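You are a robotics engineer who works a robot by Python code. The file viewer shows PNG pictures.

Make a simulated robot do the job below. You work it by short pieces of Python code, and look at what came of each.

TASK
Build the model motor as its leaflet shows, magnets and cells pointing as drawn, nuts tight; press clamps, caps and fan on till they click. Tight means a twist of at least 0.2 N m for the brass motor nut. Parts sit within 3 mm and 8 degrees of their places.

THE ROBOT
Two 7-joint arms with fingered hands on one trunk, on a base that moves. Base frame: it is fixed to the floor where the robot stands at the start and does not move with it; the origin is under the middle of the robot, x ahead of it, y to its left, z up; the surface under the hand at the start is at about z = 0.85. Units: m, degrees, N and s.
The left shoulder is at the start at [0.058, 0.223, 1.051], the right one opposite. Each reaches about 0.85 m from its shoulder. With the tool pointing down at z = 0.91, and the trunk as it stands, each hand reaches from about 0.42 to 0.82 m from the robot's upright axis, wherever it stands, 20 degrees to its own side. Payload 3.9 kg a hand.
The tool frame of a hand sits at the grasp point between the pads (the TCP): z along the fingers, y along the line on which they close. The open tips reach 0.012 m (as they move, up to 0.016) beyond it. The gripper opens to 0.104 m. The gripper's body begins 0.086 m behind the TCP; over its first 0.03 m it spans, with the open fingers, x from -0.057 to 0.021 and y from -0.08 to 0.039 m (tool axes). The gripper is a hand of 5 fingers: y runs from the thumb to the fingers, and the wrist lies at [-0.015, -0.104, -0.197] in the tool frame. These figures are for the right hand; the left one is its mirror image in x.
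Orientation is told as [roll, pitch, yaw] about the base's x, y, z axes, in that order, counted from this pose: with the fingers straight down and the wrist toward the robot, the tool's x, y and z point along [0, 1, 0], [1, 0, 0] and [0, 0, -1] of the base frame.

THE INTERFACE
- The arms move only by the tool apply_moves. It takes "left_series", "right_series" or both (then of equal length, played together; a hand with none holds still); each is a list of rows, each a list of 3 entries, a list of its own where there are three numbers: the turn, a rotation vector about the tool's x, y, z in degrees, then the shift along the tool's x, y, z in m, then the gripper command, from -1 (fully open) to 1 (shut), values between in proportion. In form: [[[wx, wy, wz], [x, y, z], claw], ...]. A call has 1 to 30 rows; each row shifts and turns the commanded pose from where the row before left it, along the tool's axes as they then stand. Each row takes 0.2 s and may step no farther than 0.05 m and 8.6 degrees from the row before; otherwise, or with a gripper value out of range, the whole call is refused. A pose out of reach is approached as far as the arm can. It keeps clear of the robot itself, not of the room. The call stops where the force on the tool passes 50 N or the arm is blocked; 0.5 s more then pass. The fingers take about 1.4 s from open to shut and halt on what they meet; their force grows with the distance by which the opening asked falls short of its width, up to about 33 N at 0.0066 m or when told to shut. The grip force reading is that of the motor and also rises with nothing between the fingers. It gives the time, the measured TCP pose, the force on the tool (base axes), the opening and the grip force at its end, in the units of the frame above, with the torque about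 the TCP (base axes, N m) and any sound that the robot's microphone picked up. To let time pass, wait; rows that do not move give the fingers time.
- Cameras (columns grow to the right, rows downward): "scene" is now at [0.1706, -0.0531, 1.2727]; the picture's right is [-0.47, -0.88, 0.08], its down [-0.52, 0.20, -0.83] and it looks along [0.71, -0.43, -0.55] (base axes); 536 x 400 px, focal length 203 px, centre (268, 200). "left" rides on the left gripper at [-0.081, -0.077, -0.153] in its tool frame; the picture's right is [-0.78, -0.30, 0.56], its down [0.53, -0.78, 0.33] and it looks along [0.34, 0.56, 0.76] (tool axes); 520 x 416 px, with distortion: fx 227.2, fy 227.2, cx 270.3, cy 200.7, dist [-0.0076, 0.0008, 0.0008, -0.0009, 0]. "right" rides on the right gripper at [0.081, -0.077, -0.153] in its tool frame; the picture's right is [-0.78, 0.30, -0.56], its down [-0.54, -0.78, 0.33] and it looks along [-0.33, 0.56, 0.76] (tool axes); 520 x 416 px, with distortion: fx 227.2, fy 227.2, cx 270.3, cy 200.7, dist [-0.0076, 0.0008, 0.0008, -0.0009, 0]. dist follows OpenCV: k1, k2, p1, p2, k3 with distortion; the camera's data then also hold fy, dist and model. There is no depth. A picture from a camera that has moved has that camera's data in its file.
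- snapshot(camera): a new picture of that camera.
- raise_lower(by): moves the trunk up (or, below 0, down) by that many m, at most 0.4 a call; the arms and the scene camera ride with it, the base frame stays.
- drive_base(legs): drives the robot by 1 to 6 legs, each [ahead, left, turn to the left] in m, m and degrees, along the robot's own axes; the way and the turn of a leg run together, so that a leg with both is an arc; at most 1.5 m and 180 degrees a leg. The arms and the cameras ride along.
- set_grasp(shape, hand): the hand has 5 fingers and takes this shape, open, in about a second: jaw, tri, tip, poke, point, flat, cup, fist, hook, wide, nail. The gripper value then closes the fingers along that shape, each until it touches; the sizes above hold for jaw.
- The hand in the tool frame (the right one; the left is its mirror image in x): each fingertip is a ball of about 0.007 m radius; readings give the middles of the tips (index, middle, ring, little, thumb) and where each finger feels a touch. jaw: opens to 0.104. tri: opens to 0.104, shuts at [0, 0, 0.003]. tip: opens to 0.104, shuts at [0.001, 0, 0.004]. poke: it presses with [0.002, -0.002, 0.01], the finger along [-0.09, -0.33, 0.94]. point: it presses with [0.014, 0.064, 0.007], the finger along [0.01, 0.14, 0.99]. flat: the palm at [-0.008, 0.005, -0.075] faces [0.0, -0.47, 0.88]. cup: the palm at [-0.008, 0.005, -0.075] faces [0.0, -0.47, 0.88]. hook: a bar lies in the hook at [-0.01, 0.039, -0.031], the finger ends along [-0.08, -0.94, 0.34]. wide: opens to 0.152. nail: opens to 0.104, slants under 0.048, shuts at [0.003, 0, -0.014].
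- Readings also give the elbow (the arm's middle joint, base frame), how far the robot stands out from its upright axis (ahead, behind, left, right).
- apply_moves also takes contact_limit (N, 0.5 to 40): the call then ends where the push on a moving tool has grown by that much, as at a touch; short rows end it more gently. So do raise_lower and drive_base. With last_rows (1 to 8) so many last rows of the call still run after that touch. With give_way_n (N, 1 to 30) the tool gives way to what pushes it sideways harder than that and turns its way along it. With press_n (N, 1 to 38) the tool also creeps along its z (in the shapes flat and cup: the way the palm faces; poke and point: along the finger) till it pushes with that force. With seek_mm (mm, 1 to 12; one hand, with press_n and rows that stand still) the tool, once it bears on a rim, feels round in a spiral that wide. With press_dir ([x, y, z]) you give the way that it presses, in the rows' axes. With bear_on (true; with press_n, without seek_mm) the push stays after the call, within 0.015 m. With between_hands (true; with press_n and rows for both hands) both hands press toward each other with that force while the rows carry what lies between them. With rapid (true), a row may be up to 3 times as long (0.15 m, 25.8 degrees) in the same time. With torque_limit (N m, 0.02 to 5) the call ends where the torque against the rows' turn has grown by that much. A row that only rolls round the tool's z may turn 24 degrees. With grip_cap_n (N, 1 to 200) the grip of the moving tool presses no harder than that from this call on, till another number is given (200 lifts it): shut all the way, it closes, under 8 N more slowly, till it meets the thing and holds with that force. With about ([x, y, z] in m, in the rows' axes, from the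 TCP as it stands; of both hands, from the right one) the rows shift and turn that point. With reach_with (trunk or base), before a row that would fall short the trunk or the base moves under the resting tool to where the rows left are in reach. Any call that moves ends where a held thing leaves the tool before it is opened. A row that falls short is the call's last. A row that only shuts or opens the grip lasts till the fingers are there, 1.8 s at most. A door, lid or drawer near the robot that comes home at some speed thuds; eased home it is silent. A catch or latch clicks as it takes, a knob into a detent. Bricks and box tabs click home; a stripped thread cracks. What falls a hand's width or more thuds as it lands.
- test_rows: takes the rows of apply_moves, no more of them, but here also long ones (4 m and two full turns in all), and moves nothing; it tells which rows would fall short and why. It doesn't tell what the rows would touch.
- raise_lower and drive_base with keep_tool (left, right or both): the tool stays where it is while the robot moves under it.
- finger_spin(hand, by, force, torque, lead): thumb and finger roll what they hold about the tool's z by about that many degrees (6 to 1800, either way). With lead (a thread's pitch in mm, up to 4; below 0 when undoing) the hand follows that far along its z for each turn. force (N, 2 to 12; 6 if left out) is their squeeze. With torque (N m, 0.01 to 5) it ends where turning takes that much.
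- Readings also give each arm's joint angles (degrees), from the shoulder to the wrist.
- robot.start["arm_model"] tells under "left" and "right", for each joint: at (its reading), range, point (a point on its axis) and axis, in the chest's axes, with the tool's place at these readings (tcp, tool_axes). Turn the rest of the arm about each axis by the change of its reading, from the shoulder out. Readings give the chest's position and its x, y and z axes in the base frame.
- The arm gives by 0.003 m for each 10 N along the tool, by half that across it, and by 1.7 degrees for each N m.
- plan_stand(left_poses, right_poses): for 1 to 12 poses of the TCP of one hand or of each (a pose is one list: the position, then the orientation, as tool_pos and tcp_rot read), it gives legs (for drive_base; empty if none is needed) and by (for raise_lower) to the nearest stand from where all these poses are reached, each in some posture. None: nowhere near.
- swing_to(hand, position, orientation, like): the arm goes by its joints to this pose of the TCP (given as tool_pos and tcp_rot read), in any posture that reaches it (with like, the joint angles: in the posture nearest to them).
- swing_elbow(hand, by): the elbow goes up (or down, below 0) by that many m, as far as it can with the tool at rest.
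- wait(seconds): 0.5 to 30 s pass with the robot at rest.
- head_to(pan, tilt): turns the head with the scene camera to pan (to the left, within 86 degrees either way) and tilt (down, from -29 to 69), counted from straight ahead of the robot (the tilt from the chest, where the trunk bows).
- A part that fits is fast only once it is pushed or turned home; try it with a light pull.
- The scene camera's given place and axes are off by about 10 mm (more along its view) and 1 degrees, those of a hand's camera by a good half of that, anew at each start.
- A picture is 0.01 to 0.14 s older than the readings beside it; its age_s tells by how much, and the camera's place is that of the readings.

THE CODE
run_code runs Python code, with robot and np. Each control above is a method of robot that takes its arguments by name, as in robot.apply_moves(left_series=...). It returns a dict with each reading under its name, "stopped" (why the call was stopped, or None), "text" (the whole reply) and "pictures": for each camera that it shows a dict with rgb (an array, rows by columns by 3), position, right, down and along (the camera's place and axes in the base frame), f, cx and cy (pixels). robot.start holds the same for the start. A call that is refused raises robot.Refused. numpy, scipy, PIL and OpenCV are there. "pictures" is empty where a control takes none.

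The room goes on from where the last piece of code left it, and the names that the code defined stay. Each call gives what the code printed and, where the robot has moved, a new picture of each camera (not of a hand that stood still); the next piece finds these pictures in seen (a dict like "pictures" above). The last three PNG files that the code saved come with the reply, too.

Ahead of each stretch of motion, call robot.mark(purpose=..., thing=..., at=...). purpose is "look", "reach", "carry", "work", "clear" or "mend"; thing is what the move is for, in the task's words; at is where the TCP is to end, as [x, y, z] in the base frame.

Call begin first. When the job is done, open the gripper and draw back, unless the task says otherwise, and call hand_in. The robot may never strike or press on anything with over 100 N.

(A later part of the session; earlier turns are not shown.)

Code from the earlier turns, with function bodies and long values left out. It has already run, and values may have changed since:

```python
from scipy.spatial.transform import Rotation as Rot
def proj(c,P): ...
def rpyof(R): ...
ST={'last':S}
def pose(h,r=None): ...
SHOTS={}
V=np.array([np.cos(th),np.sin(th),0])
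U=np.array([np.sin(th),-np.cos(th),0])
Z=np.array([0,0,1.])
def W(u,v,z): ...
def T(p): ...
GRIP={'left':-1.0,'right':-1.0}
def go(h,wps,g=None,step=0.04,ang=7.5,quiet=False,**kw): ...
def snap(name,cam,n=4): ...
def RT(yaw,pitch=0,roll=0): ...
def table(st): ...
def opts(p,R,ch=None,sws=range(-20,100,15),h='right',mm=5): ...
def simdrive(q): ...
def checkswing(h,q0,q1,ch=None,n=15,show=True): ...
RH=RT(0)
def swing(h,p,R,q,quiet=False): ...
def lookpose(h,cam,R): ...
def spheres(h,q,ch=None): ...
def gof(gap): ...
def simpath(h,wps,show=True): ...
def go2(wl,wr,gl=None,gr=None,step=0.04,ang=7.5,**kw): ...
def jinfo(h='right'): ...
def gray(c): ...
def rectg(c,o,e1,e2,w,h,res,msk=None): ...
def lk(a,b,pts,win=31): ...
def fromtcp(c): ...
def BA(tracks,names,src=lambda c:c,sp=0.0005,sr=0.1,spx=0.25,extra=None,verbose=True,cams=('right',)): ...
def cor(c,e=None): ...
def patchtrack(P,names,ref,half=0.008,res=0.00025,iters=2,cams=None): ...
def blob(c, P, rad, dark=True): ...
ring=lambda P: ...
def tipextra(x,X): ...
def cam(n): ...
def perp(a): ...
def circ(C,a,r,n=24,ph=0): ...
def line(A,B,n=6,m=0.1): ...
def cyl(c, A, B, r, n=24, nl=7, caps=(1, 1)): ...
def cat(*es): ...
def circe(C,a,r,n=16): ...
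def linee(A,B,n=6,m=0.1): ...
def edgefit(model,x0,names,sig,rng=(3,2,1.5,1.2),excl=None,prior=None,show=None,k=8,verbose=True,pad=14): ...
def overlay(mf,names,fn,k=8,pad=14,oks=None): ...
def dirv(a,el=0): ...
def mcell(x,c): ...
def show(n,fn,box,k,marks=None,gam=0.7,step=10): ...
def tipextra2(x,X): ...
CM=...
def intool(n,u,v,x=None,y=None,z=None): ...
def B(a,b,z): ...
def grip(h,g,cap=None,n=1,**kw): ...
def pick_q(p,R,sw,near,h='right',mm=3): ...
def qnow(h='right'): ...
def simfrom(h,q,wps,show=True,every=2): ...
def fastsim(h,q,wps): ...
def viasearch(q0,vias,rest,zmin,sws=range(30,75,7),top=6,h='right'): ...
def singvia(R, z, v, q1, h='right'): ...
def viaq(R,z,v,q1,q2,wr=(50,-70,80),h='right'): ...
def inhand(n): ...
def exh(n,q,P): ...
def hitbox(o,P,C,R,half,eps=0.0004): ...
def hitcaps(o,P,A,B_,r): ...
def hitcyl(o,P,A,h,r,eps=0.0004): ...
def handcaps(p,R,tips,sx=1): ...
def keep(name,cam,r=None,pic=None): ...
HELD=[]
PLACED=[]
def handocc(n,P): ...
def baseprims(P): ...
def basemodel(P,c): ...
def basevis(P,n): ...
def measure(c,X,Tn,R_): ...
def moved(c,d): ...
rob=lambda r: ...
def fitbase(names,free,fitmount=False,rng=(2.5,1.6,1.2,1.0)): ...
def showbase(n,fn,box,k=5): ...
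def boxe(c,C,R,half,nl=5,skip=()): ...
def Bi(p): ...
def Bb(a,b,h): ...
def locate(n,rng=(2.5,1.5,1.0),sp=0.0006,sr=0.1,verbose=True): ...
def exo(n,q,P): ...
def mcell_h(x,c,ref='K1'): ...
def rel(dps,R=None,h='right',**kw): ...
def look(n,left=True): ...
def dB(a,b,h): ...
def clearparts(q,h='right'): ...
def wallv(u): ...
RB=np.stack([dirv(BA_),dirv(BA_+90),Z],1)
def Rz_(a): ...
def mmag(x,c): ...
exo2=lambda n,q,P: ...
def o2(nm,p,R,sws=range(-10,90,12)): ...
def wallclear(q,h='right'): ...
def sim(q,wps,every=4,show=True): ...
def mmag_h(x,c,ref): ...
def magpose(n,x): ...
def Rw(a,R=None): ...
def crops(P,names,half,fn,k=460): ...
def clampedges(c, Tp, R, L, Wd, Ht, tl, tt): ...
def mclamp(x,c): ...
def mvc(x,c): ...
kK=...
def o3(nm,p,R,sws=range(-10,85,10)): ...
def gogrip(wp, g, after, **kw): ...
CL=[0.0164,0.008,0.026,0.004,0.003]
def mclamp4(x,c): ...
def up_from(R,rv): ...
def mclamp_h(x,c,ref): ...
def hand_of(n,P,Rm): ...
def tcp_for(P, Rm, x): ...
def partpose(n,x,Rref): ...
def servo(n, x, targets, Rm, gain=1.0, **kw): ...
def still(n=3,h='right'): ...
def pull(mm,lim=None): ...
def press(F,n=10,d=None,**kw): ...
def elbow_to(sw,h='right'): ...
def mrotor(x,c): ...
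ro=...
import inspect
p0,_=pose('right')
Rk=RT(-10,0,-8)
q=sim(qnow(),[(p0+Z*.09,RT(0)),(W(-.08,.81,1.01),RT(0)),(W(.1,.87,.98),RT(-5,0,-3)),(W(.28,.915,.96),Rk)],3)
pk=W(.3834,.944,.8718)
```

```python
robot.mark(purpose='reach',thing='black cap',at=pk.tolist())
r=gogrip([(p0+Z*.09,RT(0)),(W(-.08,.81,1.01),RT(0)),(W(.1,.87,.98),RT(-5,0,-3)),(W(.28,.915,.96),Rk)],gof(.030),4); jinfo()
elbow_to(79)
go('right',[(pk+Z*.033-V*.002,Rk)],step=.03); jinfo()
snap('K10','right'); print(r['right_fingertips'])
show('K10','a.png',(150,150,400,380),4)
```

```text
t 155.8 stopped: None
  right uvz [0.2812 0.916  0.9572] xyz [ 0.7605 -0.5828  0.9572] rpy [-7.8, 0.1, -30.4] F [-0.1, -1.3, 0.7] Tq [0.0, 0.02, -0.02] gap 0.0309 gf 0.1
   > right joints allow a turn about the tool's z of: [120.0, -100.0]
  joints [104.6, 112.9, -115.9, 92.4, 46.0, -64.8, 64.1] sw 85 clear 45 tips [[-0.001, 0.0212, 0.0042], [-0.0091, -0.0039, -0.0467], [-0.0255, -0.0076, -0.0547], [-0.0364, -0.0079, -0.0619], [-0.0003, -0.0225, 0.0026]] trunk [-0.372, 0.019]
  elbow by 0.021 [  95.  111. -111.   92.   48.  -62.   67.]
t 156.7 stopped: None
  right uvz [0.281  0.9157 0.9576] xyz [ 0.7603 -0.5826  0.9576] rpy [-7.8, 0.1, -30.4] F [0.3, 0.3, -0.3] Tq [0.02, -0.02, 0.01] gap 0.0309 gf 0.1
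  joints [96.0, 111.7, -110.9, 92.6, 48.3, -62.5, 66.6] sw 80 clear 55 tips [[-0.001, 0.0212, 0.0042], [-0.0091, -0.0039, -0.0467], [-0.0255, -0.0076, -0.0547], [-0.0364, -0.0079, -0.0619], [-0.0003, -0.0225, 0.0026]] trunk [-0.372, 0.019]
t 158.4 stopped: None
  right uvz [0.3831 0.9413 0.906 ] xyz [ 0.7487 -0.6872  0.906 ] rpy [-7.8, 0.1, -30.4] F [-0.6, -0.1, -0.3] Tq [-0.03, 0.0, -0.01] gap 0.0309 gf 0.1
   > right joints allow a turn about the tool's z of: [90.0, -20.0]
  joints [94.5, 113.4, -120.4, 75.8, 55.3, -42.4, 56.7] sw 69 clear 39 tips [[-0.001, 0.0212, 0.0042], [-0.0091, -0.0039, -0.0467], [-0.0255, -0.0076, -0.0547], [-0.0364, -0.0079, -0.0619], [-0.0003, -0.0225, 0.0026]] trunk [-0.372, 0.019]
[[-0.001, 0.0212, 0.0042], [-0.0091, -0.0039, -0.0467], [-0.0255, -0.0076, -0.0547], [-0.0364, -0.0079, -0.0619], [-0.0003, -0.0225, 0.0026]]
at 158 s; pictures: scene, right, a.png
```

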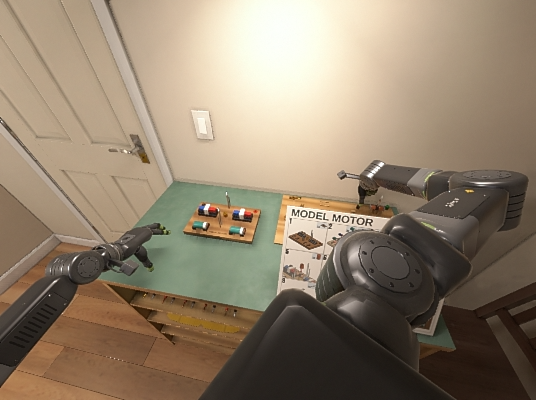

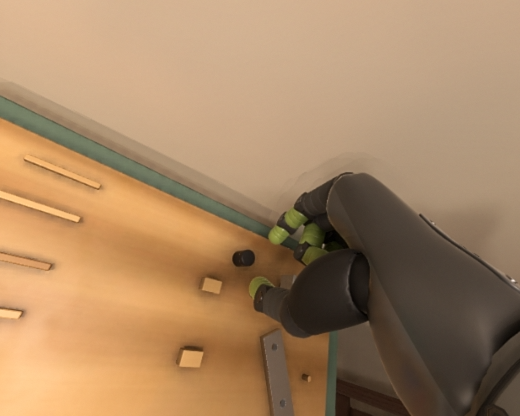

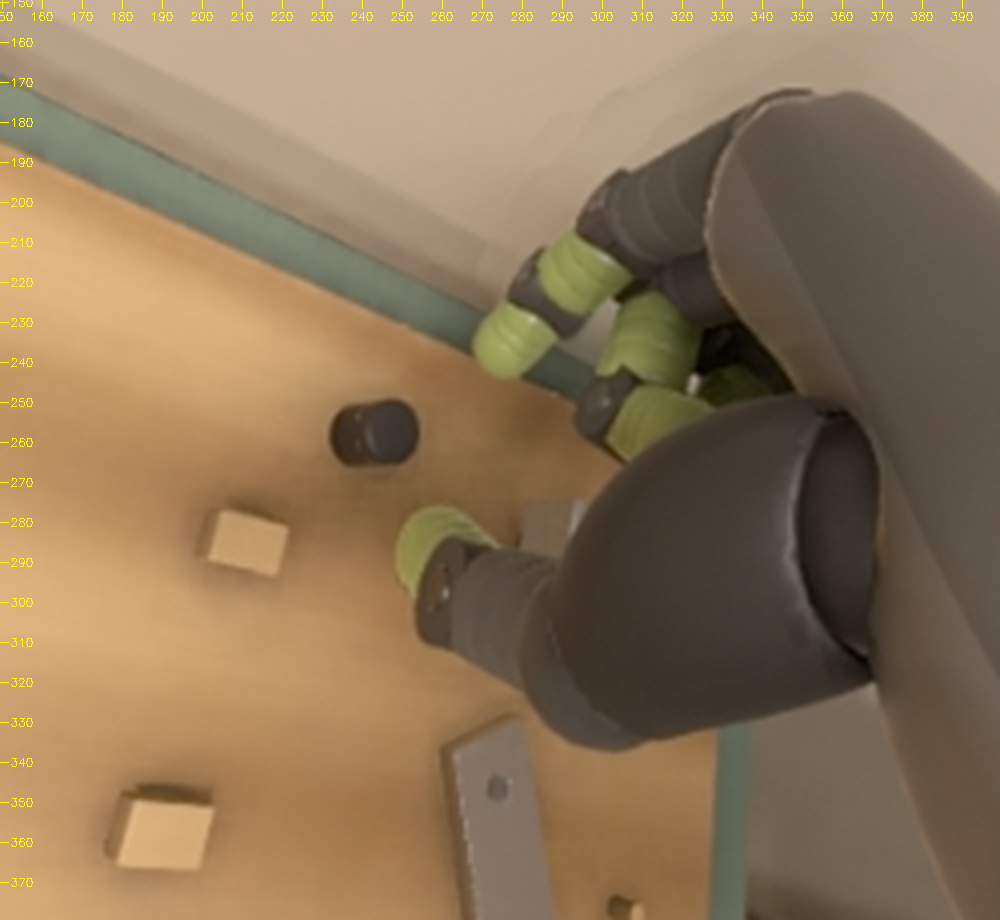

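```python
x=edgefit(mvc,kK,['K10'],[.003,.003,.0003,.0003,.0003],show='a.png'); print(x-kK)
print(HELD,len(PLACED))
```

```text
fit [0.3834 0.944  0.8728 0.0152 0.0072] +- [0.006  0.006  0.0006 0.0006 0.0006] n [0]
[0. 0. 0. 0. 0.]
(q, h='right')
[] 6
at 158 s; pictures: a.png
```

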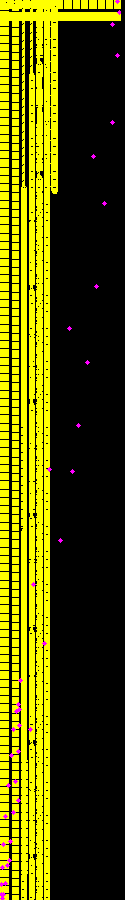

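```python
print(list(SHOTS.keys())); print(list(CM.keys()))
CM.pop('K10',None)
_snap0=snap
def snap(name,cam,n=4):
    CM.pop(name,None); return _snap0(name,cam,n)
x=edgefit(mvc,kK,['K10'],[.003,.003,.0003,.0003,.0003],show='a.png'); print(x-kK)
```

```text
['s_scene', 's_left', 's_right', 'L1', 'L2', 'L3', 'H1', 'H1l', 'H1s', 'P1', 'C1', 'P2', 'P2l', 'P2s', 'P3', 'M1', 'P3s', 'G1', 'G1b', 'G2', 'G3', 'G4', 'G5', 'K1', 'K1l', 'K2', 'K2l', 'K3', 'K3l', 'K3s', 'G6', 'G6l', 'G7', 'K4', 'K4l', 'K5', 'K5l', 'K6', 'K6l', 'G8', 'G8l', 'G9', 'G10', 'K7', 'K7l', 'K8', 'K8l', 'K9', 'K9l', 'G11', 'G12', 'K10', 'K10l', 'K11', 'K11l', 'K12', 'K12l', 'G13', 'G13l', 'G14', 'K13', 'K13l', 'K14', 'K14l', 'K15', 'K15l', 'K16', 'K16l', 'K17', 'K17l', 'K18', 'K18l', 'G15', 'G15l', 'G16', 'K19', 'K19l', 'K20', 'K20l', 'K21', 'K21l', 'K22', 'K22l', 'K23', 'K23l']
['L1', 'L2', 'L3', 'H1', 's_right', 'C1', 'P1', 'P2', 'P3', 'M1', 's_left', 'H1l', 'K1', 'G5', 'K1l', 'K2', 'K2l', 'K3', 'K3l', 'G6l', 'K4', 'K4l', 'K5', 'K5l', 'K6', 'K6l', 'K7', 'K7l', 'K8', 'K8l', 'K9', 'K9l', 'K10', 'K10l', 'K11', 'K11l', 'K12', 'K12l', 'K13', 'K13l', 'K14', 'K14l', 'K15', 'K15l', 'K16', 'K16l', 'K17', 'K17l', 'K18', 'K18l', 'G15l', 'K19', 'K19l', 'K20', 'K20l', 'K21', 'K21l', 'K22', 'K22l', 'K23', 'K23l']
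fit [0.3842 0.9445 0.8729 0.0152 0.0073] +- [0.0004 0.0002 0.0006 0.0005 0.0001] n [39]
[0.0009 0.0005 0.     0.     0.    ]
at 158 s; pictures: a.png
```

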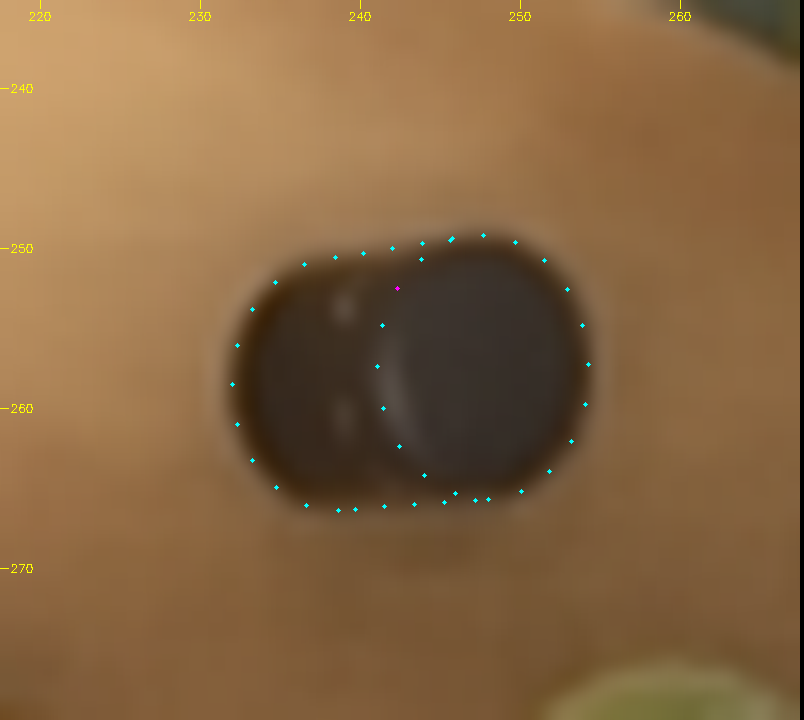

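```python
print(ro)
def segd(A,B,C,D,n=15):
    t=np.linspace(0,1,n)[:,None]; P=A+(B-A)*t; Q=C+(D-C)*t
    return np.linalg.norm(P[:,None]-Q[None],axis=2).min()
def handclear(p,R,obs,tips=None):
    tips=np.array(ST['last']['right_fingertips'] if tips is None else tips); caps=handcaps(p,R,tips); o={}
    for nm,(C,D,r) in obs.items(): 
        ds=[segd(A,B,C,D)-r-rr for A,B,rr in caps]; o[nm]=(round(1e3*min(ds),1),int(np.argmin(ds)))
    return o
def tipmid():
    t=np.array(ST['last']['right_fingertips']); return (t[0]+t[4])/2
def tip_to(n,P,R=None,mid=None):
    # commanded TCP for which the middle of the tips is at P (P measured with camera n)
    p,Rc=pose('right'); c=cam(n); mid=tipmid() if mid is None else mid; Rd=np.eye(3) if R is None else R@Rc.T
    return p+P-(c['p']+Rd@c['R']@mid)
ROTOBS={'shaft':(W(.4502,.9302,.86),W(.4502,.9302,.949),.003),'arms':(W(.425,.9302,.885),W(.476,.9302,.885),.009)}
kx=x; pk=tip_to('K10',W(x[0],x[1],.8683)); print(T(pk), handclear(pk,Rk,ROTOBS))
```

```text
[ 0.4502  0.9302  0.9489 -0.2498  0.8853  0.0031  0.0082]
[0.3833 0.9454 0.8716] {'shaft': (np.float64(17.6), 16), 'arms': (np.float64(16.9), 7)}
at 158 s; pictures: none, as the robot has not moved
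```

```python
go('right',[(pk+Z*.012-V*.001,Rk),(pk,Rk)],step=.012,contact_limit=3); jinfo()
snap('A1','right'); x=edgefit(mvc,kx,['A1'],[.003,.003,.0003,.0003,.0003],excl=exo); c=cam('A1')
print('cap in tool',(1e3*c['R'].T@(W(x[0],x[1],.8683)-c['p'])).round(1),'mid',(1e3*tipmid()).round(1))
show('A1','a.png',(210,190,330,320),7)
```

```text
t 160.2 stopped: None
  right uvz [0.3838 0.9458 0.8703] xyz [ 0.7527 -0.6894  0.8703] rpy [-8.2, -0.2, -30.3] F [0.1, -0.3, 0.0] Tq [-0.03, 0.01, 0.0] gap 0.0309 gf 0.0
   > right joints allow a turn about the tool's z of: [90.0, -10.0]
  joints [98.7, 109.4, -131.3, 70.7, 54.4, -36.8, 61.4] sw 63 clear 32 tips [[-0.001, 0.0212, 0.0042], [-0.0091, -0.0039, -0.0467], [-0.0255, -0.0076, -0.0547], [-0.0364, -0.0079, -0.0619], [-0.0003, -0.0225, 0.0026]] trunk [-0.372, 0.019]
fit [0.384  0.944  0.8728 0.0151 0.0073] +- [0.0005 0.0002 0.0006 0.0004 0.0001] n [39]
cap in tool [-0.3 -1.7  2.1] mid [-0.6 -0.6  3.4]
at 160 s; pictures: scene, right, a.png
```

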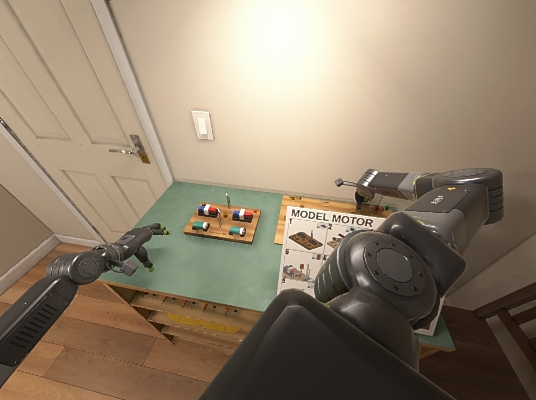

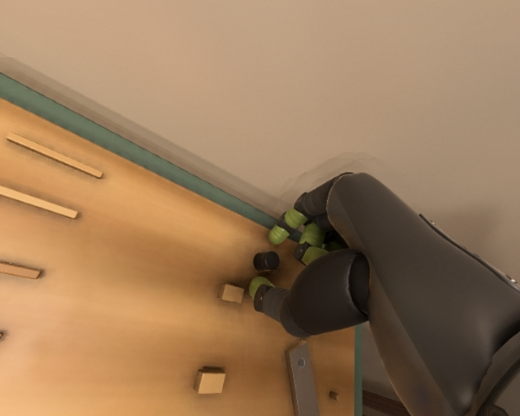

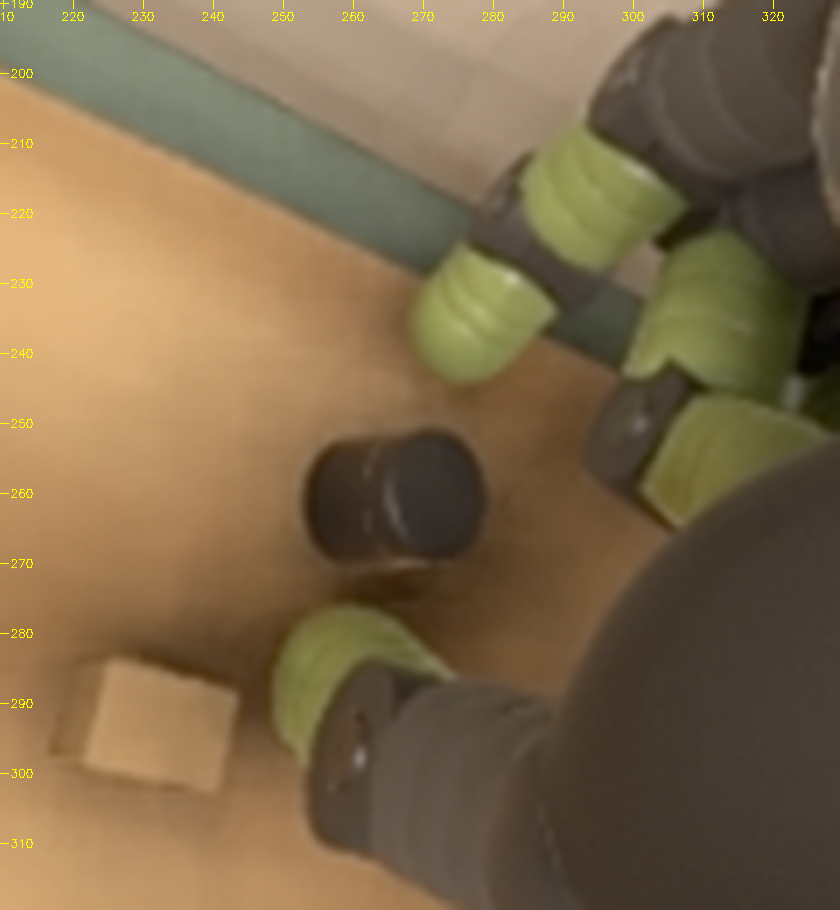

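```python
kx=x
grip('right',1,18)
snap('A2','right')
def mtilt(y,c,h=.0151,r=.0073):
    C=W(*y[:3]); ax=Rot.from_rotvec(U*y[3]+V*y[4],degrees=True).apply(Z); return cyl(c,C,C+ax*h,r,n=20,nl=5)
y=edgefit(mtilt,[kx[0],kx[1],kx[2]-kx[3],0,0],['A2'],[.002,.002,.0004,3,3],excl=exo,show='a.png',pad=25)
```

```text
t 162.0 stopped: None
  right uvz [0.3841 0.9456 0.8702] xyz [ 0.7524 -0.6896  0.8702] rpy [-8.2, -0.2, -30.3] F [0.1, 0.4, -0.3] Tq [0.02, -0.02, 0.01] gap 0.0111 gf 8.6
   > left_mean force: [-0.18, -0.26, -0.02]
   > right_mean force: [-0.13, 0.03, 0.14]
   > right_touch: [[-0.0006, 0.0073, 0.0024], -, -, -, [-0.0021, -0.0083, 0.0013]]
   > right joints allow a turn about the tool's z of: [90.0, -10.0]
  tips [[0.001, 0.0109, 0.0048], [-0.0085, -0.0028, -0.0529], [-0.0249, -0.0064, -0.0601], [-0.036, -0.0085, -0.0657], [0.0, -0.013, 0.0016]]
fit [ 0.387   0.9447  0.8579 -4.5489 -1.6586] +- [0.0007 0.0006 0.0008 3.3633 2.3077] n [10]
at 162 s; pictures: scene, right, a.png
```

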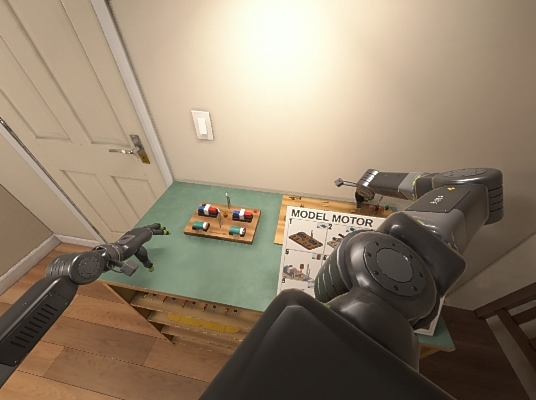

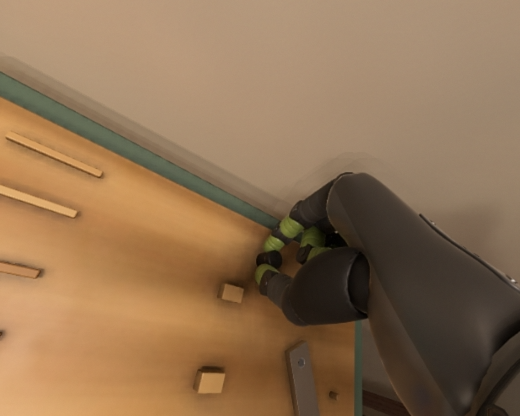

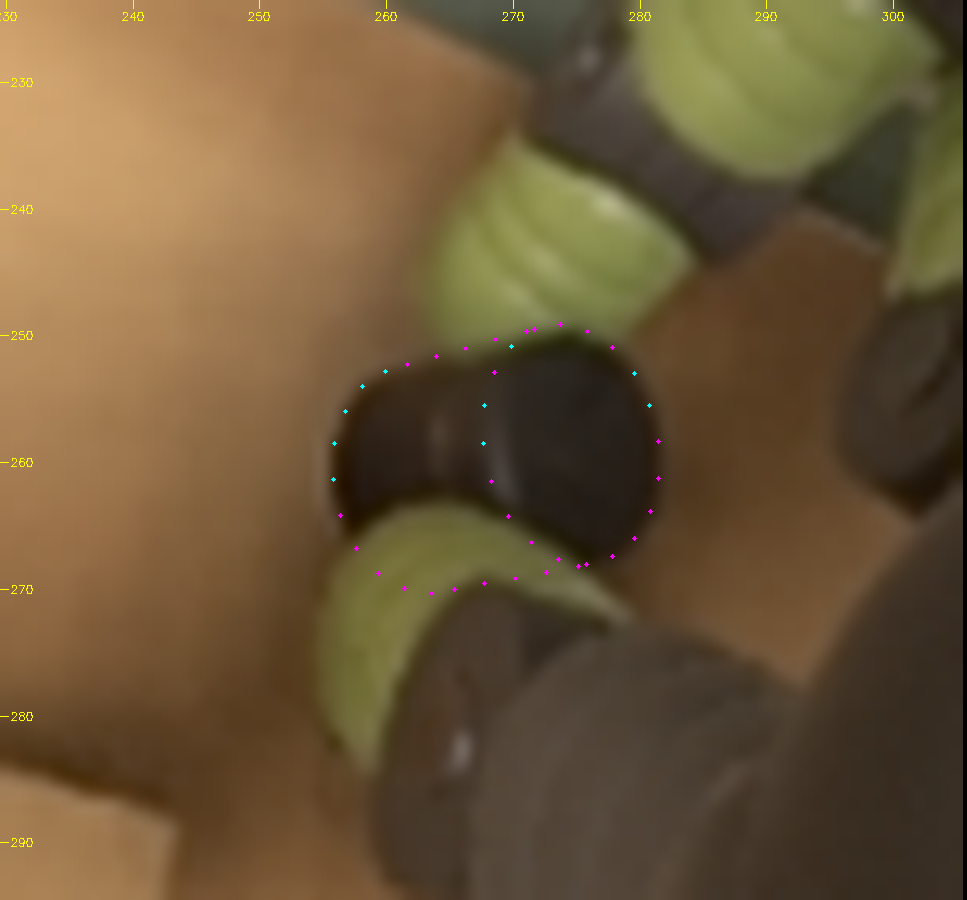

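```python
exth=lambda n,q,P:(q[:,1]>262.5)&(q[:,0]>256)&(q[:,0]<276)&(q[:,1]>262.5+np.maximum(0,q[:,0]-267)*.6)
y=edgefit(mtilt,[kx[0]+.002,kx[1],kx[2]-kx[3],0,0],['A2'],[.002,.002,.0004,3,3],excl=exth,show='a.png',pad=25)
c=cam('A2'); ax=Rot.from_rotvec(U*y[3]+V*y[4],degrees=True).apply(Z); print('cap mid in tool',(1e3*c['R'].T@(W(*y[:3])+ax*.009-c['p'])).round(1))
t=np.array(ST['last']['right_fingertips']); q=proj(c,c['p']+t[[0,4]]@c['R'].T); print(q)
print(ST['last']['text'][:1500])
```

```text
fit [ 0.3871  0.9446  0.8578 -3.4823 -1.0504] +- [0.0007 0.0005 0.0008 1.9214 1.7491] n [25]
cap mid in tool [-2.4  0.1  3.8]
[[270.0601 246.326 ]
 [263.6168 273.8798]]
clock: 162.0
left_tool_pos: [0.607, 0.0848, 0.9303]
left_tcp_rot: [-5.9, -18.0, -18.1]
left_ft_force: [0.0, 0.1, -0.3]
left_mean force: [-0.18, -0.26, -0.02]
left_wrist_torque: [-0.01, -0.02, 0.0]
left_finger_gap: 0.1038
left_gripper_force: 0.1
left_shape: jaw
left_fingertips: [[-0.0064, 0.0587, 0.0026], [0.0117, 0.059, 0.0044], [0.0283, 0.0602, 0.0], [0.0433, 0.0567, -0.0187], [0.0006, -0.0583, 0.0018]]
left_joint angles: [63.3, 7.1, -77.9, 65.3, 78.1, -32.1, -12.1]
left_elbow: [0.1702, 0.2274, 1.1137]
right_tool_pos: [0.7524, -0.6896, 0.8702]
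right_tcp_rot: [-8.2, -0.2, -30.3]
right_ft_force: [0.1, 0.4, -0.3]
right_mean force: [-0.13, 0.03, 0.14]
right_wrist_torque: [0.02, -0.02, 0.01]
right_finger_gap: 0.0111
right_gripper_force: 8.6
right_shape: tip
right_fingertips: [[0.001, 0.0109, 0.0048], [-0.0085, -0.0028, -0.0529], [-0.0249, -0.0064, -0.0601], [-0.036, -0.0085, -0.0657], [0.0, -0.013, 0.0016]]
right_touch: [[-0.0006, 0.0073, 0.0024], -, -, -, [-0.0021, -0.0083, 0.0013]]
right_joint angles: [98.7, 109.4, -131.4, 70.6, 54.4, -36.8, 61.4]
right_elbow: [0.4098, -0.6132, 1.2296]
right joints allow a turn about the tool's z of: [90.0, -10.0]
trunk travel left (down, up): [-0.372, 0.019]
robot x, y, heading: [0.1114, -0.1618, 42.2]
stands out: [0.608, 0.318, 0.314, 0.869]
chest position: [0.0864, -0.1816, 1.2565]
chest axes: [[0.7391, 0.6736, -0.0022], [-0.6736, 0.7391, 0.003], [0.0037, -0.0007, 1.0]]
head pan, tilt: [-51.9, 42.0]
at 162 s; pictures: a.png
```

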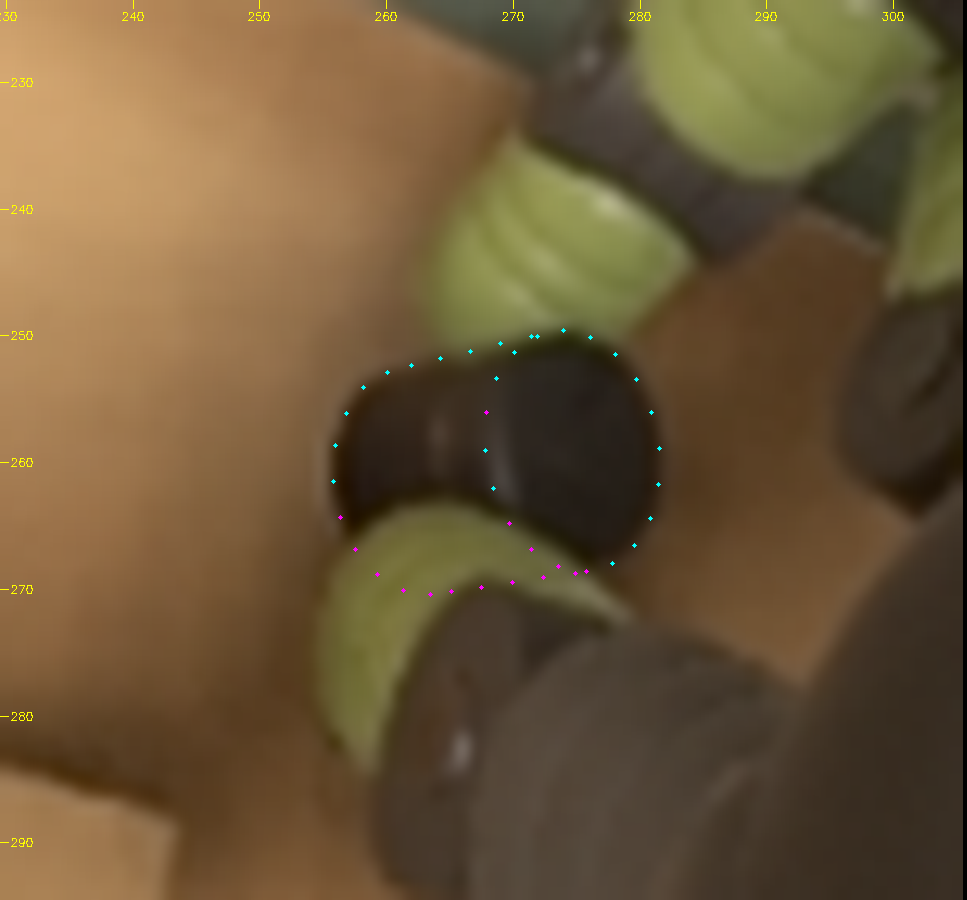

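```python
pc=Bb(-.115,.046,0)
robot.mark(purpose='carry',thing='black cap',at=Bb(-.115,.046,.012).tolist())
Rm0=Rot.from_rotvec(U*y[3]+V*y[4],degrees=True).as_matrix(); xk=hand_of('A2',W(*y[:3]),Rm0@RB); print(xk)
r=rel([Z*.012-V*.001,Z*.04-V*.004],step=.014); jinfo()
snap('A3','right')
def minh(x,c,h=.0151,r=.0073):
    # cylinder held in the right hand (base point x[:3], turn x[3:6]), as seen by camera c
    p,R=RH(c); C=p+R@x[:3]; return cyl(c,C,C+up_from(R,x[3:6])[:,2]*h,r,n=20,nl=5)
print([k for k in cam('A3')],[k for k in cam('K23l')])
show('A3','a.png',(230,220,310,300),10)
```

```text
[-0.0013 -0.0005  0.0127  7.3999  3.1142 78.6354]
t 163.4 stopped: None
  right uvz [0.3839 0.9412 0.9105] xyz [ 0.7483 -0.6879  0.9105] rpy [-8.2, -0.1, -30.6] F [0.0, -0.3, 0.3] Tq [-0.02, 0.02, 0.01] gap 0.0121 gf 8.0
   > right_touch: [[-0.0003, 0.0075, 0.0038], -, -, -, [-0.0009, -0.0084, 0.0023]]
   > right joints allow a turn about the tool's z of: [100.0, -20.0]
  joints [94.9, 113.7, -119.8, 76.1, 54.8, -43.4, 56.2] sw 70 clear 40 tips [[0.001, 0.0109, 0.0048], [-0.0079, -0.0015, -0.0581], [-0.0251, -0.0046, -0.066], [-0.0368, -0.0051, -0.0712], [0.0013, -0.0133, 0.0019]] trunk [-0.372, 0.019]
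['position', 'right', 'down', 'along', 'f', 'cx', 'cy', 'fy', 'dist', 'model', 'age_s', 'rgb', 'cam', 'p', 'R', 'tips', 'q', 'base', 'rh', 'held', 'placed'] ['position', 'right', 'down', 'along', 'f', 'cx', 'cy', 'fy', 'dist', 'model', 'age_s', 'rgb', 'cam', 'p', 'R', 'tips', 'q', 'base', 'rh', 'held', 'placed']
at 163 s; pictures: scene, right, a.png
```

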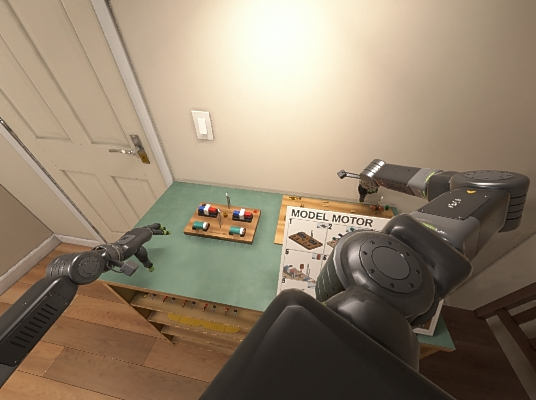

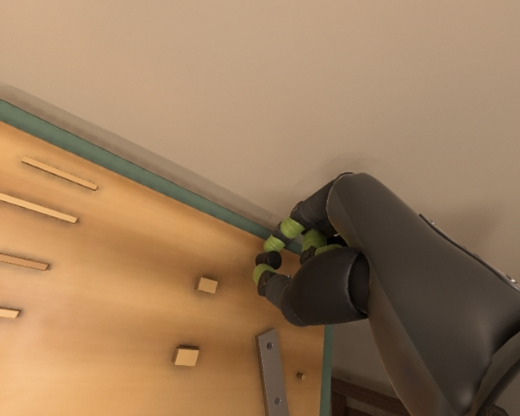

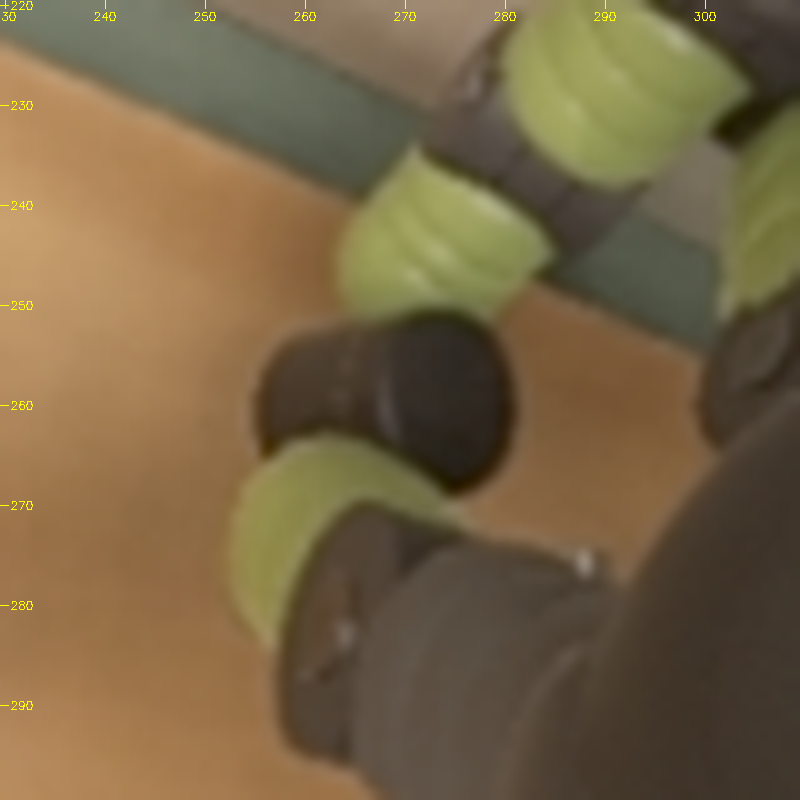

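```python
ZB=RB[:,2]
def axis_of(R,x): return -(R@Rot.from_rotvec([x[3],x[4],0],degrees=True).as_matrix())[:,2]
def upright(Rn,x,up=None):
    a=axis_of(Rn,x); up=ZB if up is None else up; w=np.cross(a,up); return Rot.from_rotvec(w/max(np.linalg.norm(w),1e-12)*np.arcsin(np.linalg.norm(w))).as_matrix()@Rn
def held_model(n,shape):
    p,R=cam(n)['p'],cam(n)['R']
    return lambda x,c: shape(c,p+R@x[:3],axis_of(R,x))
capshape=lambda c,C,a: cyl(c,C,C+a*.0151,.0073,n=24,nl=5)
def exthumb(n,q,P):
    # hide only what lies behind the thumb and fingers, with slim capsules
    s=SHOTS[n]; c=cam(n); rh=(cam(n)['p'],cam(n)['R'],s['tips']) if s['cam']=='right' else (cam(n[:-1])['p'],cam(n[:-1])['R'],s['rh'][2]); o=np.zeros(len(P),bool)
    d=c['position']-P; Pn=P+d/np.linalg.norm(d,axis=1)[:,None]*.004
    for A,B_,r in handcaps(*rh): o|=hitcaps(c['position'],Pn,A,B_,r-.001)
    return o
a0=Rm0@Z; R_=cam('A2')['R']; al=R_.T@a0; xk=np.r_[xk[:3],np.degrees(np.arcsin(al[1])),-np.degrees(np.arcsin(al[0]))]
print(xk,axis_of(R_,xk),a0)
xk=edgefit(held_model('A3',capshape),xk,['A3'],[.001,.001,.001,4,4],excl=exthumb,show='a.png',pad=20)
Rp=upright(RT(70,0,-8),xk); print(rpyof(Rp)); ph=Bb(-.115,.046,.024)-Rp@xk[:3]
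wp=[(W(.3,.93,.97),RT(0,0,-5)),(W(.1,.88,1.0),RT(30,0,-5)),(W(-.15,.85,1.01),RT(60,0,-8)),(ph+Z*.09,Rp),(ph,Rp)]
sim(qnow(),wp,5)
```

```text
[-0.0013 -0.0005  0.0127  3.4494  6.5525] [ 0.0632 -0.0039  0.998 ] [ 0.0633 -0.004   0.998 ]
fit [-0.0008 -0.001   0.0126  2.7787  7.0959] +- [0.0008 0.0008 0.0016 2.0744 1.6483] n [20]
[-7.1015 -2.7716 49.5783]
   [0.325 0.932 0.953] yaw   -3 [  94  115 -111   85   56  -49   51] sw 78 leaf 54 wall 15
   [0.187 0.902 0.987] yaw   17 [  94  109 -105   97   58  -52   45] sw 83 leaf 69 wall 49
   [0.043 0.873 1.002] yaw   37 [  94   95 -104   98   61  -52   38] sw 84 leaf 79 wall 77
   [-0.103  0.856  1.008] yaw   54 [  94   75 -104   86   68  -48   28] sw 82 leaf 86 wall 89
   [-0.246  0.823  1.002] yaw   67 [  90   54 -102   67   78  -42   15] sw 80 leaf 80 wall 120
   [-0.279  0.814  0.909] yaw   70 [  79   44 -102   54   81  -31   10] sw 76 leaf 39 wall 129
   err 0.0001 min leaf 39 wall 11 margin 30 end [  79   44 -102   54   81  -31   10] sw 76
at 163 s; pictures: a.png
```

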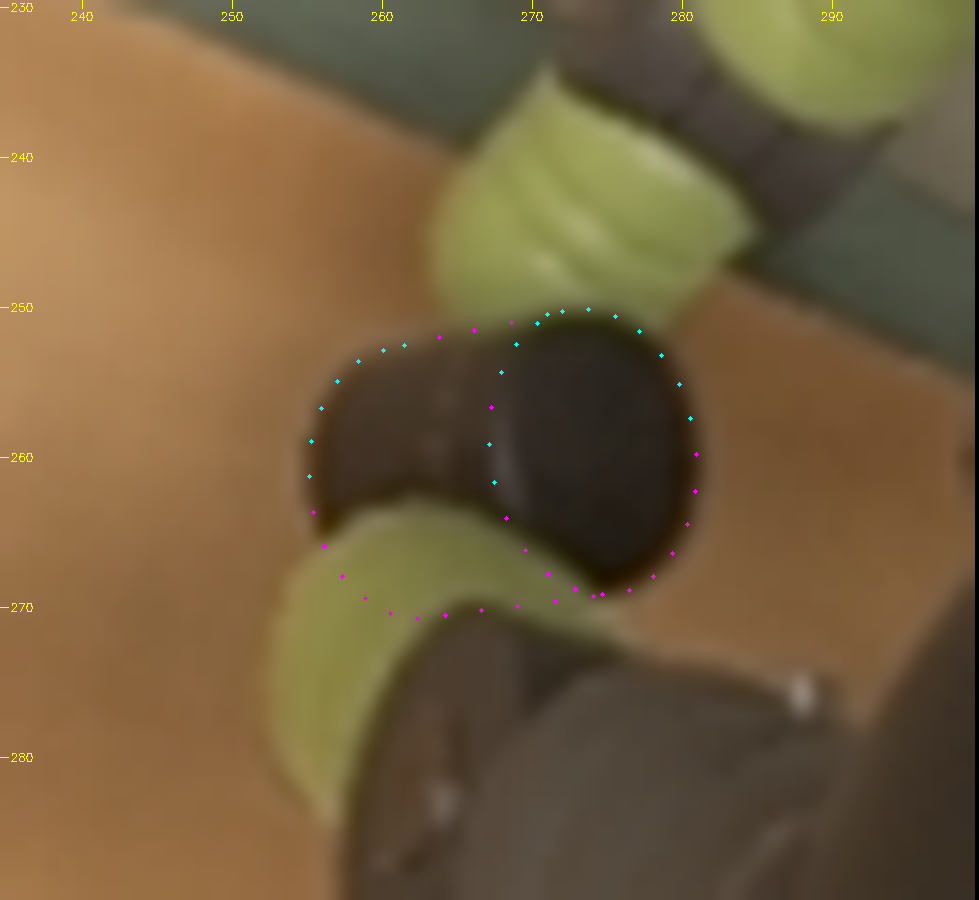

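```python
print(CL); 
for o in PLACED: print(o[0],(1e3*Bi(o[1])).round(1),o[2] if o[0]=='cyl' else '',o[3])
def dbox(P,C,R,h): return np.linalg.norm(np.maximum(np.abs((P-C)@R)-h,0),axis=1)
def baseclear(p,R,tips=None,extra=()):
    tips=np.array(ST['last']['right_fingertips'] if tips is None else tips); caps=handcaps(p,R,tips); t=np.linspace(0,1,9)[:,None]; o={}
    for i,ob in enumerate(list(PLACED)+list(extra)):
        if ob[0]=='box': d=[dbox(A+(B-A)*t,*ob[1:]).min()-r for A,B,r in caps]
        else: d=[segd(A,B,ob[1],ob[1]+ob[2])-r-ob[3] if np.ndim(ob[2]) else segd(A,B,ob[1],ob[1]+ZB*ob[2])-r-ob[3] for A,B,r in caps]
        if min(d)<.03: o[i]=(round(1e3*min(d),1),int(np.argmin(d)))
    for nm,b in (('studB',.046),('studF',-.046)):
        d=[segd(A,B,Bb(0,b,0),Bb(0,b,.09))-r-.003 for A,B,r in caps]
        if min(d)<.03: o[nm]=(round(1e3*min(d),1),int(np.argmin(d)))
    return o
for yw in (70,80,90,100):
    R_=upright(RT(yw,0,-8),xk); p_=Bb(-.115,.046,0)-R_@xk[:3]; print(yw,baseclear(p_,R_))
    sim(qnow(),wp[:3]+[(p_+Z*.11,R_),(p_,R_)],show=False)
```

```text
[0.0164, 0.008, 0.026, 0.004, 0.003]
box [-73. -75.  13.]  [0.025 0.012 0.012]
box [ 72.5 -75.   13. ]  [0.025 0.012 0.012]
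box [73. -0. 26.]  [0.035  0.008  0.0062]
box [-73.   0.  26.]  [0.035  0.008  0.0062]
box [73. -0. 25.]  [0.008  0.0165 0.013 ]
box [-73.   0.  25.]  [0.008  0.0165 0.013 ]
70 {3: (np.float64(11.8), 13), 5: (np.float64(6.4), 14)}
   err 0.0001 min leaf 26 wall 11 margin 29 end [  76   42 -102   51   82  -28    8] sw 75
80 {3: (np.float64(14.7), 14), 5: (np.float64(7.1), 14)}
   err 0.0002 min leaf 16 wall 11 margin 29 end [ 74  42 -96  46  99 -29 -20] sw 79
90 {3: (np.float64(17.9), 14), 5: (np.float64(9.2), 14)}
   err 0.0000 min leaf 6 wall 11 margin 30 end [ 71  41 -89  39 112 -35 -45] sw 84
100 {3: (np.float64(21.5), 14), 5: (np.float64(12.3), 14)}
   err 0.0000 min leaf 6 wall 11 margin 25 end [ 70  36 -83  27 121 -45 -67] sw 89
at 163 s; pictures: none, as the robot has not moved
```

```python
go('right',wp[:-1]+[(ph+Z*.03,Rp)]); go('right',[(ph,Rp)],step=.012); jinfo()
HELD[:]=[(xk[:3],xk[:3]+np.array([0,0,-.015]),.008)]
look('A4')
xk=edgefit(held_model('A4',capshape),xk,['A4','A4l'],[.0015,.0015,.0015,4,4],excl=exthumb,show='a.png',pad=25)
def where(n,x):
    p,R=cam(n)['p'],cam(n)['R']; C=p+R@x[:3]; a=RB.T@axis_of(R,x); print('  part base at',(1e3*Bi(C)).round(1),'mm; leans (a,b)',np.degrees(a[:2]).round(1)); return C
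where('A4',xk)
```

```text
t 168.8 stopped: None
  right uvz [-0.279   0.8108  0.939 ] xyz [ 0.8572 -0.0211  0.939 ] rpy [-7.3, -3.0, 49.7] F [0.0, -0.2, -0.5] Tq [0.01, 0.02, 0.0] gap 0.0115 gf 8.4
   > right_touch: [[-0.0005, 0.0062, 0.003], -, -, -, [-0.0008, -0.0078, 0.0015]]
   > right joints allow a turn about the tool's z of: [100.0, 0.0]
t 170.0 stopped: None
  right uvz [-0.2776  0.8151  0.9091] xyz [ 0.8608 -0.0239  0.9091] rpy [-6.8, -2.6, 49.6] F [0.0, -0.2, -0.1] Tq [-0.03, -0.04, 0.0] gap 0.0115 gf 7.9
   > right_touch: [[-0.0008, 0.0057, 0.0034], -, -, -, [-0.0015, -0.0077, 0.0018]]
   > right joints allow a turn about the tool's z of: [0.0, 0.0]
  joints [80.5, 45.0, -103.9, 55.5, 81.5, -30.2, 10.9] sw 74 clear 43 tips [[0.0013, 0.0103, 0.0033], [-0.0084, -0.0015, -0.0593], [-0.0251, -0.0046, -0.066], [-0.0368, -0.0051, -0.0712], [-0.0007, -0.0126, 0.0033]] trunk [-0.372, 0.019]
  locate A4 rot [ 0.03 -0.03 -0.02] shift mm [-1.44 -0.07  0.1 ] n 95 med|r| 0.24
  locate A4l rot [-0.07  0.09 -0.07] shift mm [ 0.51  0.12 -0.43] n 296 med|r| 0.24
fit [-0.0006 -0.0017  0.0107  2.2701  6.8364] +- [0.0004 0.0006 0.0005 2.2177 1.3492] n [21, 26]
  part base at [-114.4   46.3   25.9] mm; leans (a,b) [ 0.4 -0.1]
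at 170 s; pictures: scene, right, a.png
```

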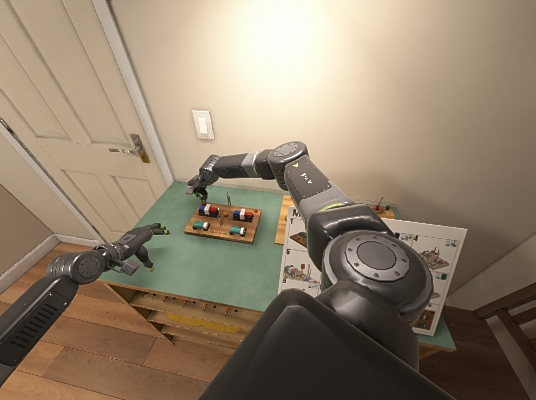

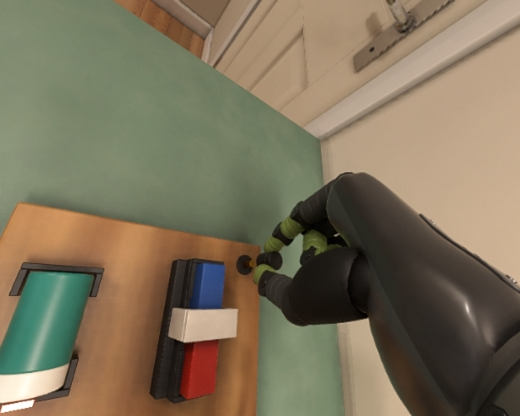

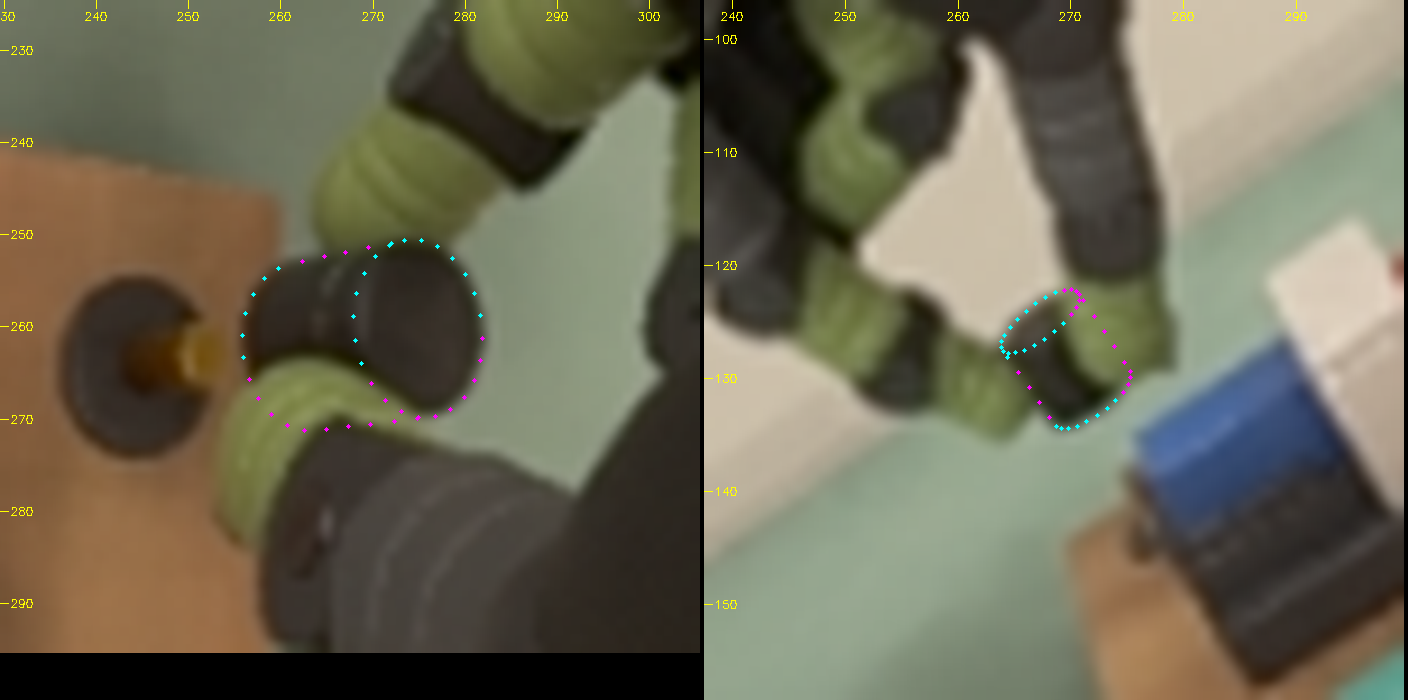

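```python
def mterm(x,c): return cat(cyl(c,Bb(x[0],x[1],x[4]),Bb(x[0],x[1],x[2]),x[3],n=16,nl=4),circe(Bb(x[0],x[1],x[4]),RB[:,0],RB[:,1],x[5],24)) if False else cat(cyl(c,Bb(x[0],x[1],x[4]),Bb(x[0],x[1],x[2]),x[3],n=16,nl=4),cyl(c,Bb(x[0],x[1],0),Bb(x[0],x[1],x[4]),x[5],n=24,nl=1))
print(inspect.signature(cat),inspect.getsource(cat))
tL=edgefit(mterm,[-.115,.046,.012,.003,.001,.009],['A4'],[.002,.002,.002,.001,.0005,.001],excl=exo2,show='a.png',pad=12); print((1e3*tL).round(2))
```

```text
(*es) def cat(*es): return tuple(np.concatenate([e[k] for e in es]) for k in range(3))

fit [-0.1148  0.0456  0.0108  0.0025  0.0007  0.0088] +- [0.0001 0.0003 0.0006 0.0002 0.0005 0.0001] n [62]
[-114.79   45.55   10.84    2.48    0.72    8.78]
at 170 s; pictures: a.png
```

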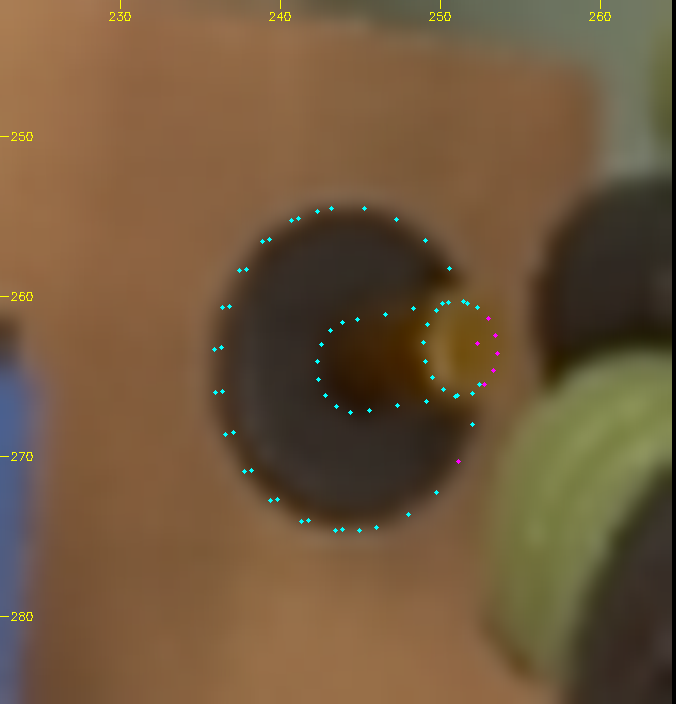

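```python
def cservo(n,x,targets,gain=0.,**kw):
    p,R=pose('right'); c=cam(n); Ru=upright(c['R'],x); Rd=Rot.from_rotvec(Rot.from_matrix(Ru@c['R'].T).as_rotvec()*gain).as_matrix()
    return go('right',[(p+P-Rd@c['R']@x[:3]-c['p'],Rd@R) for P in targets],**kw)
tl=(-.1148,.0457)
cservo('A4',xk,[Bb(*tl,.0135)],step=.005,contact_limit=2)
look('A5'); xk=edgefit(held_model('A5',capshape),xk,['A5','A5l'],[.0007,.0007,.0007,2,2],excl=exthumb,show='a.png',pad=25); where('A5',xk)
```

```text
t 171.2 stopped: None
  right uvz [-0.28    0.8147  0.8968] xyz [ 0.8612 -0.0215  0.8968] rpy [-6.8, -2.6, 49.6] F [0.4, -0.7, -0.3] Tq [0.03, 0.02, -0.01] gap 0.0115 gf 8.2
   > right_touch: [[-0.0013, 0.0061, 0.0031], -, -, -, [-0.0008, -0.0072, 0.0025]]
   > right joints allow a turn about the tool's z of: [0.0, 0.0]
  locate A5 rot [ 0.01 -0.02  0.  ] shift mm [-0.74 -0.63  0.3 ] n 81 med|r| 0.31
  locate A5l rot [-0.07  0.1  -0.06] shift mm [ 0.51  0.1  -0.48] n 295 med|r| 0.15
fit [-0.0005 -0.0018  0.0104  2.3722  6.717 ] +- [0.0005 0.0005 0.0005 1.9938 1.396 ] n [21, 26]
  part base at [-116.    45.1   14. ] mm; leans (a,b) [ 0.2 -0.2]
at 171 s; pictures: scene, right, a.png
```

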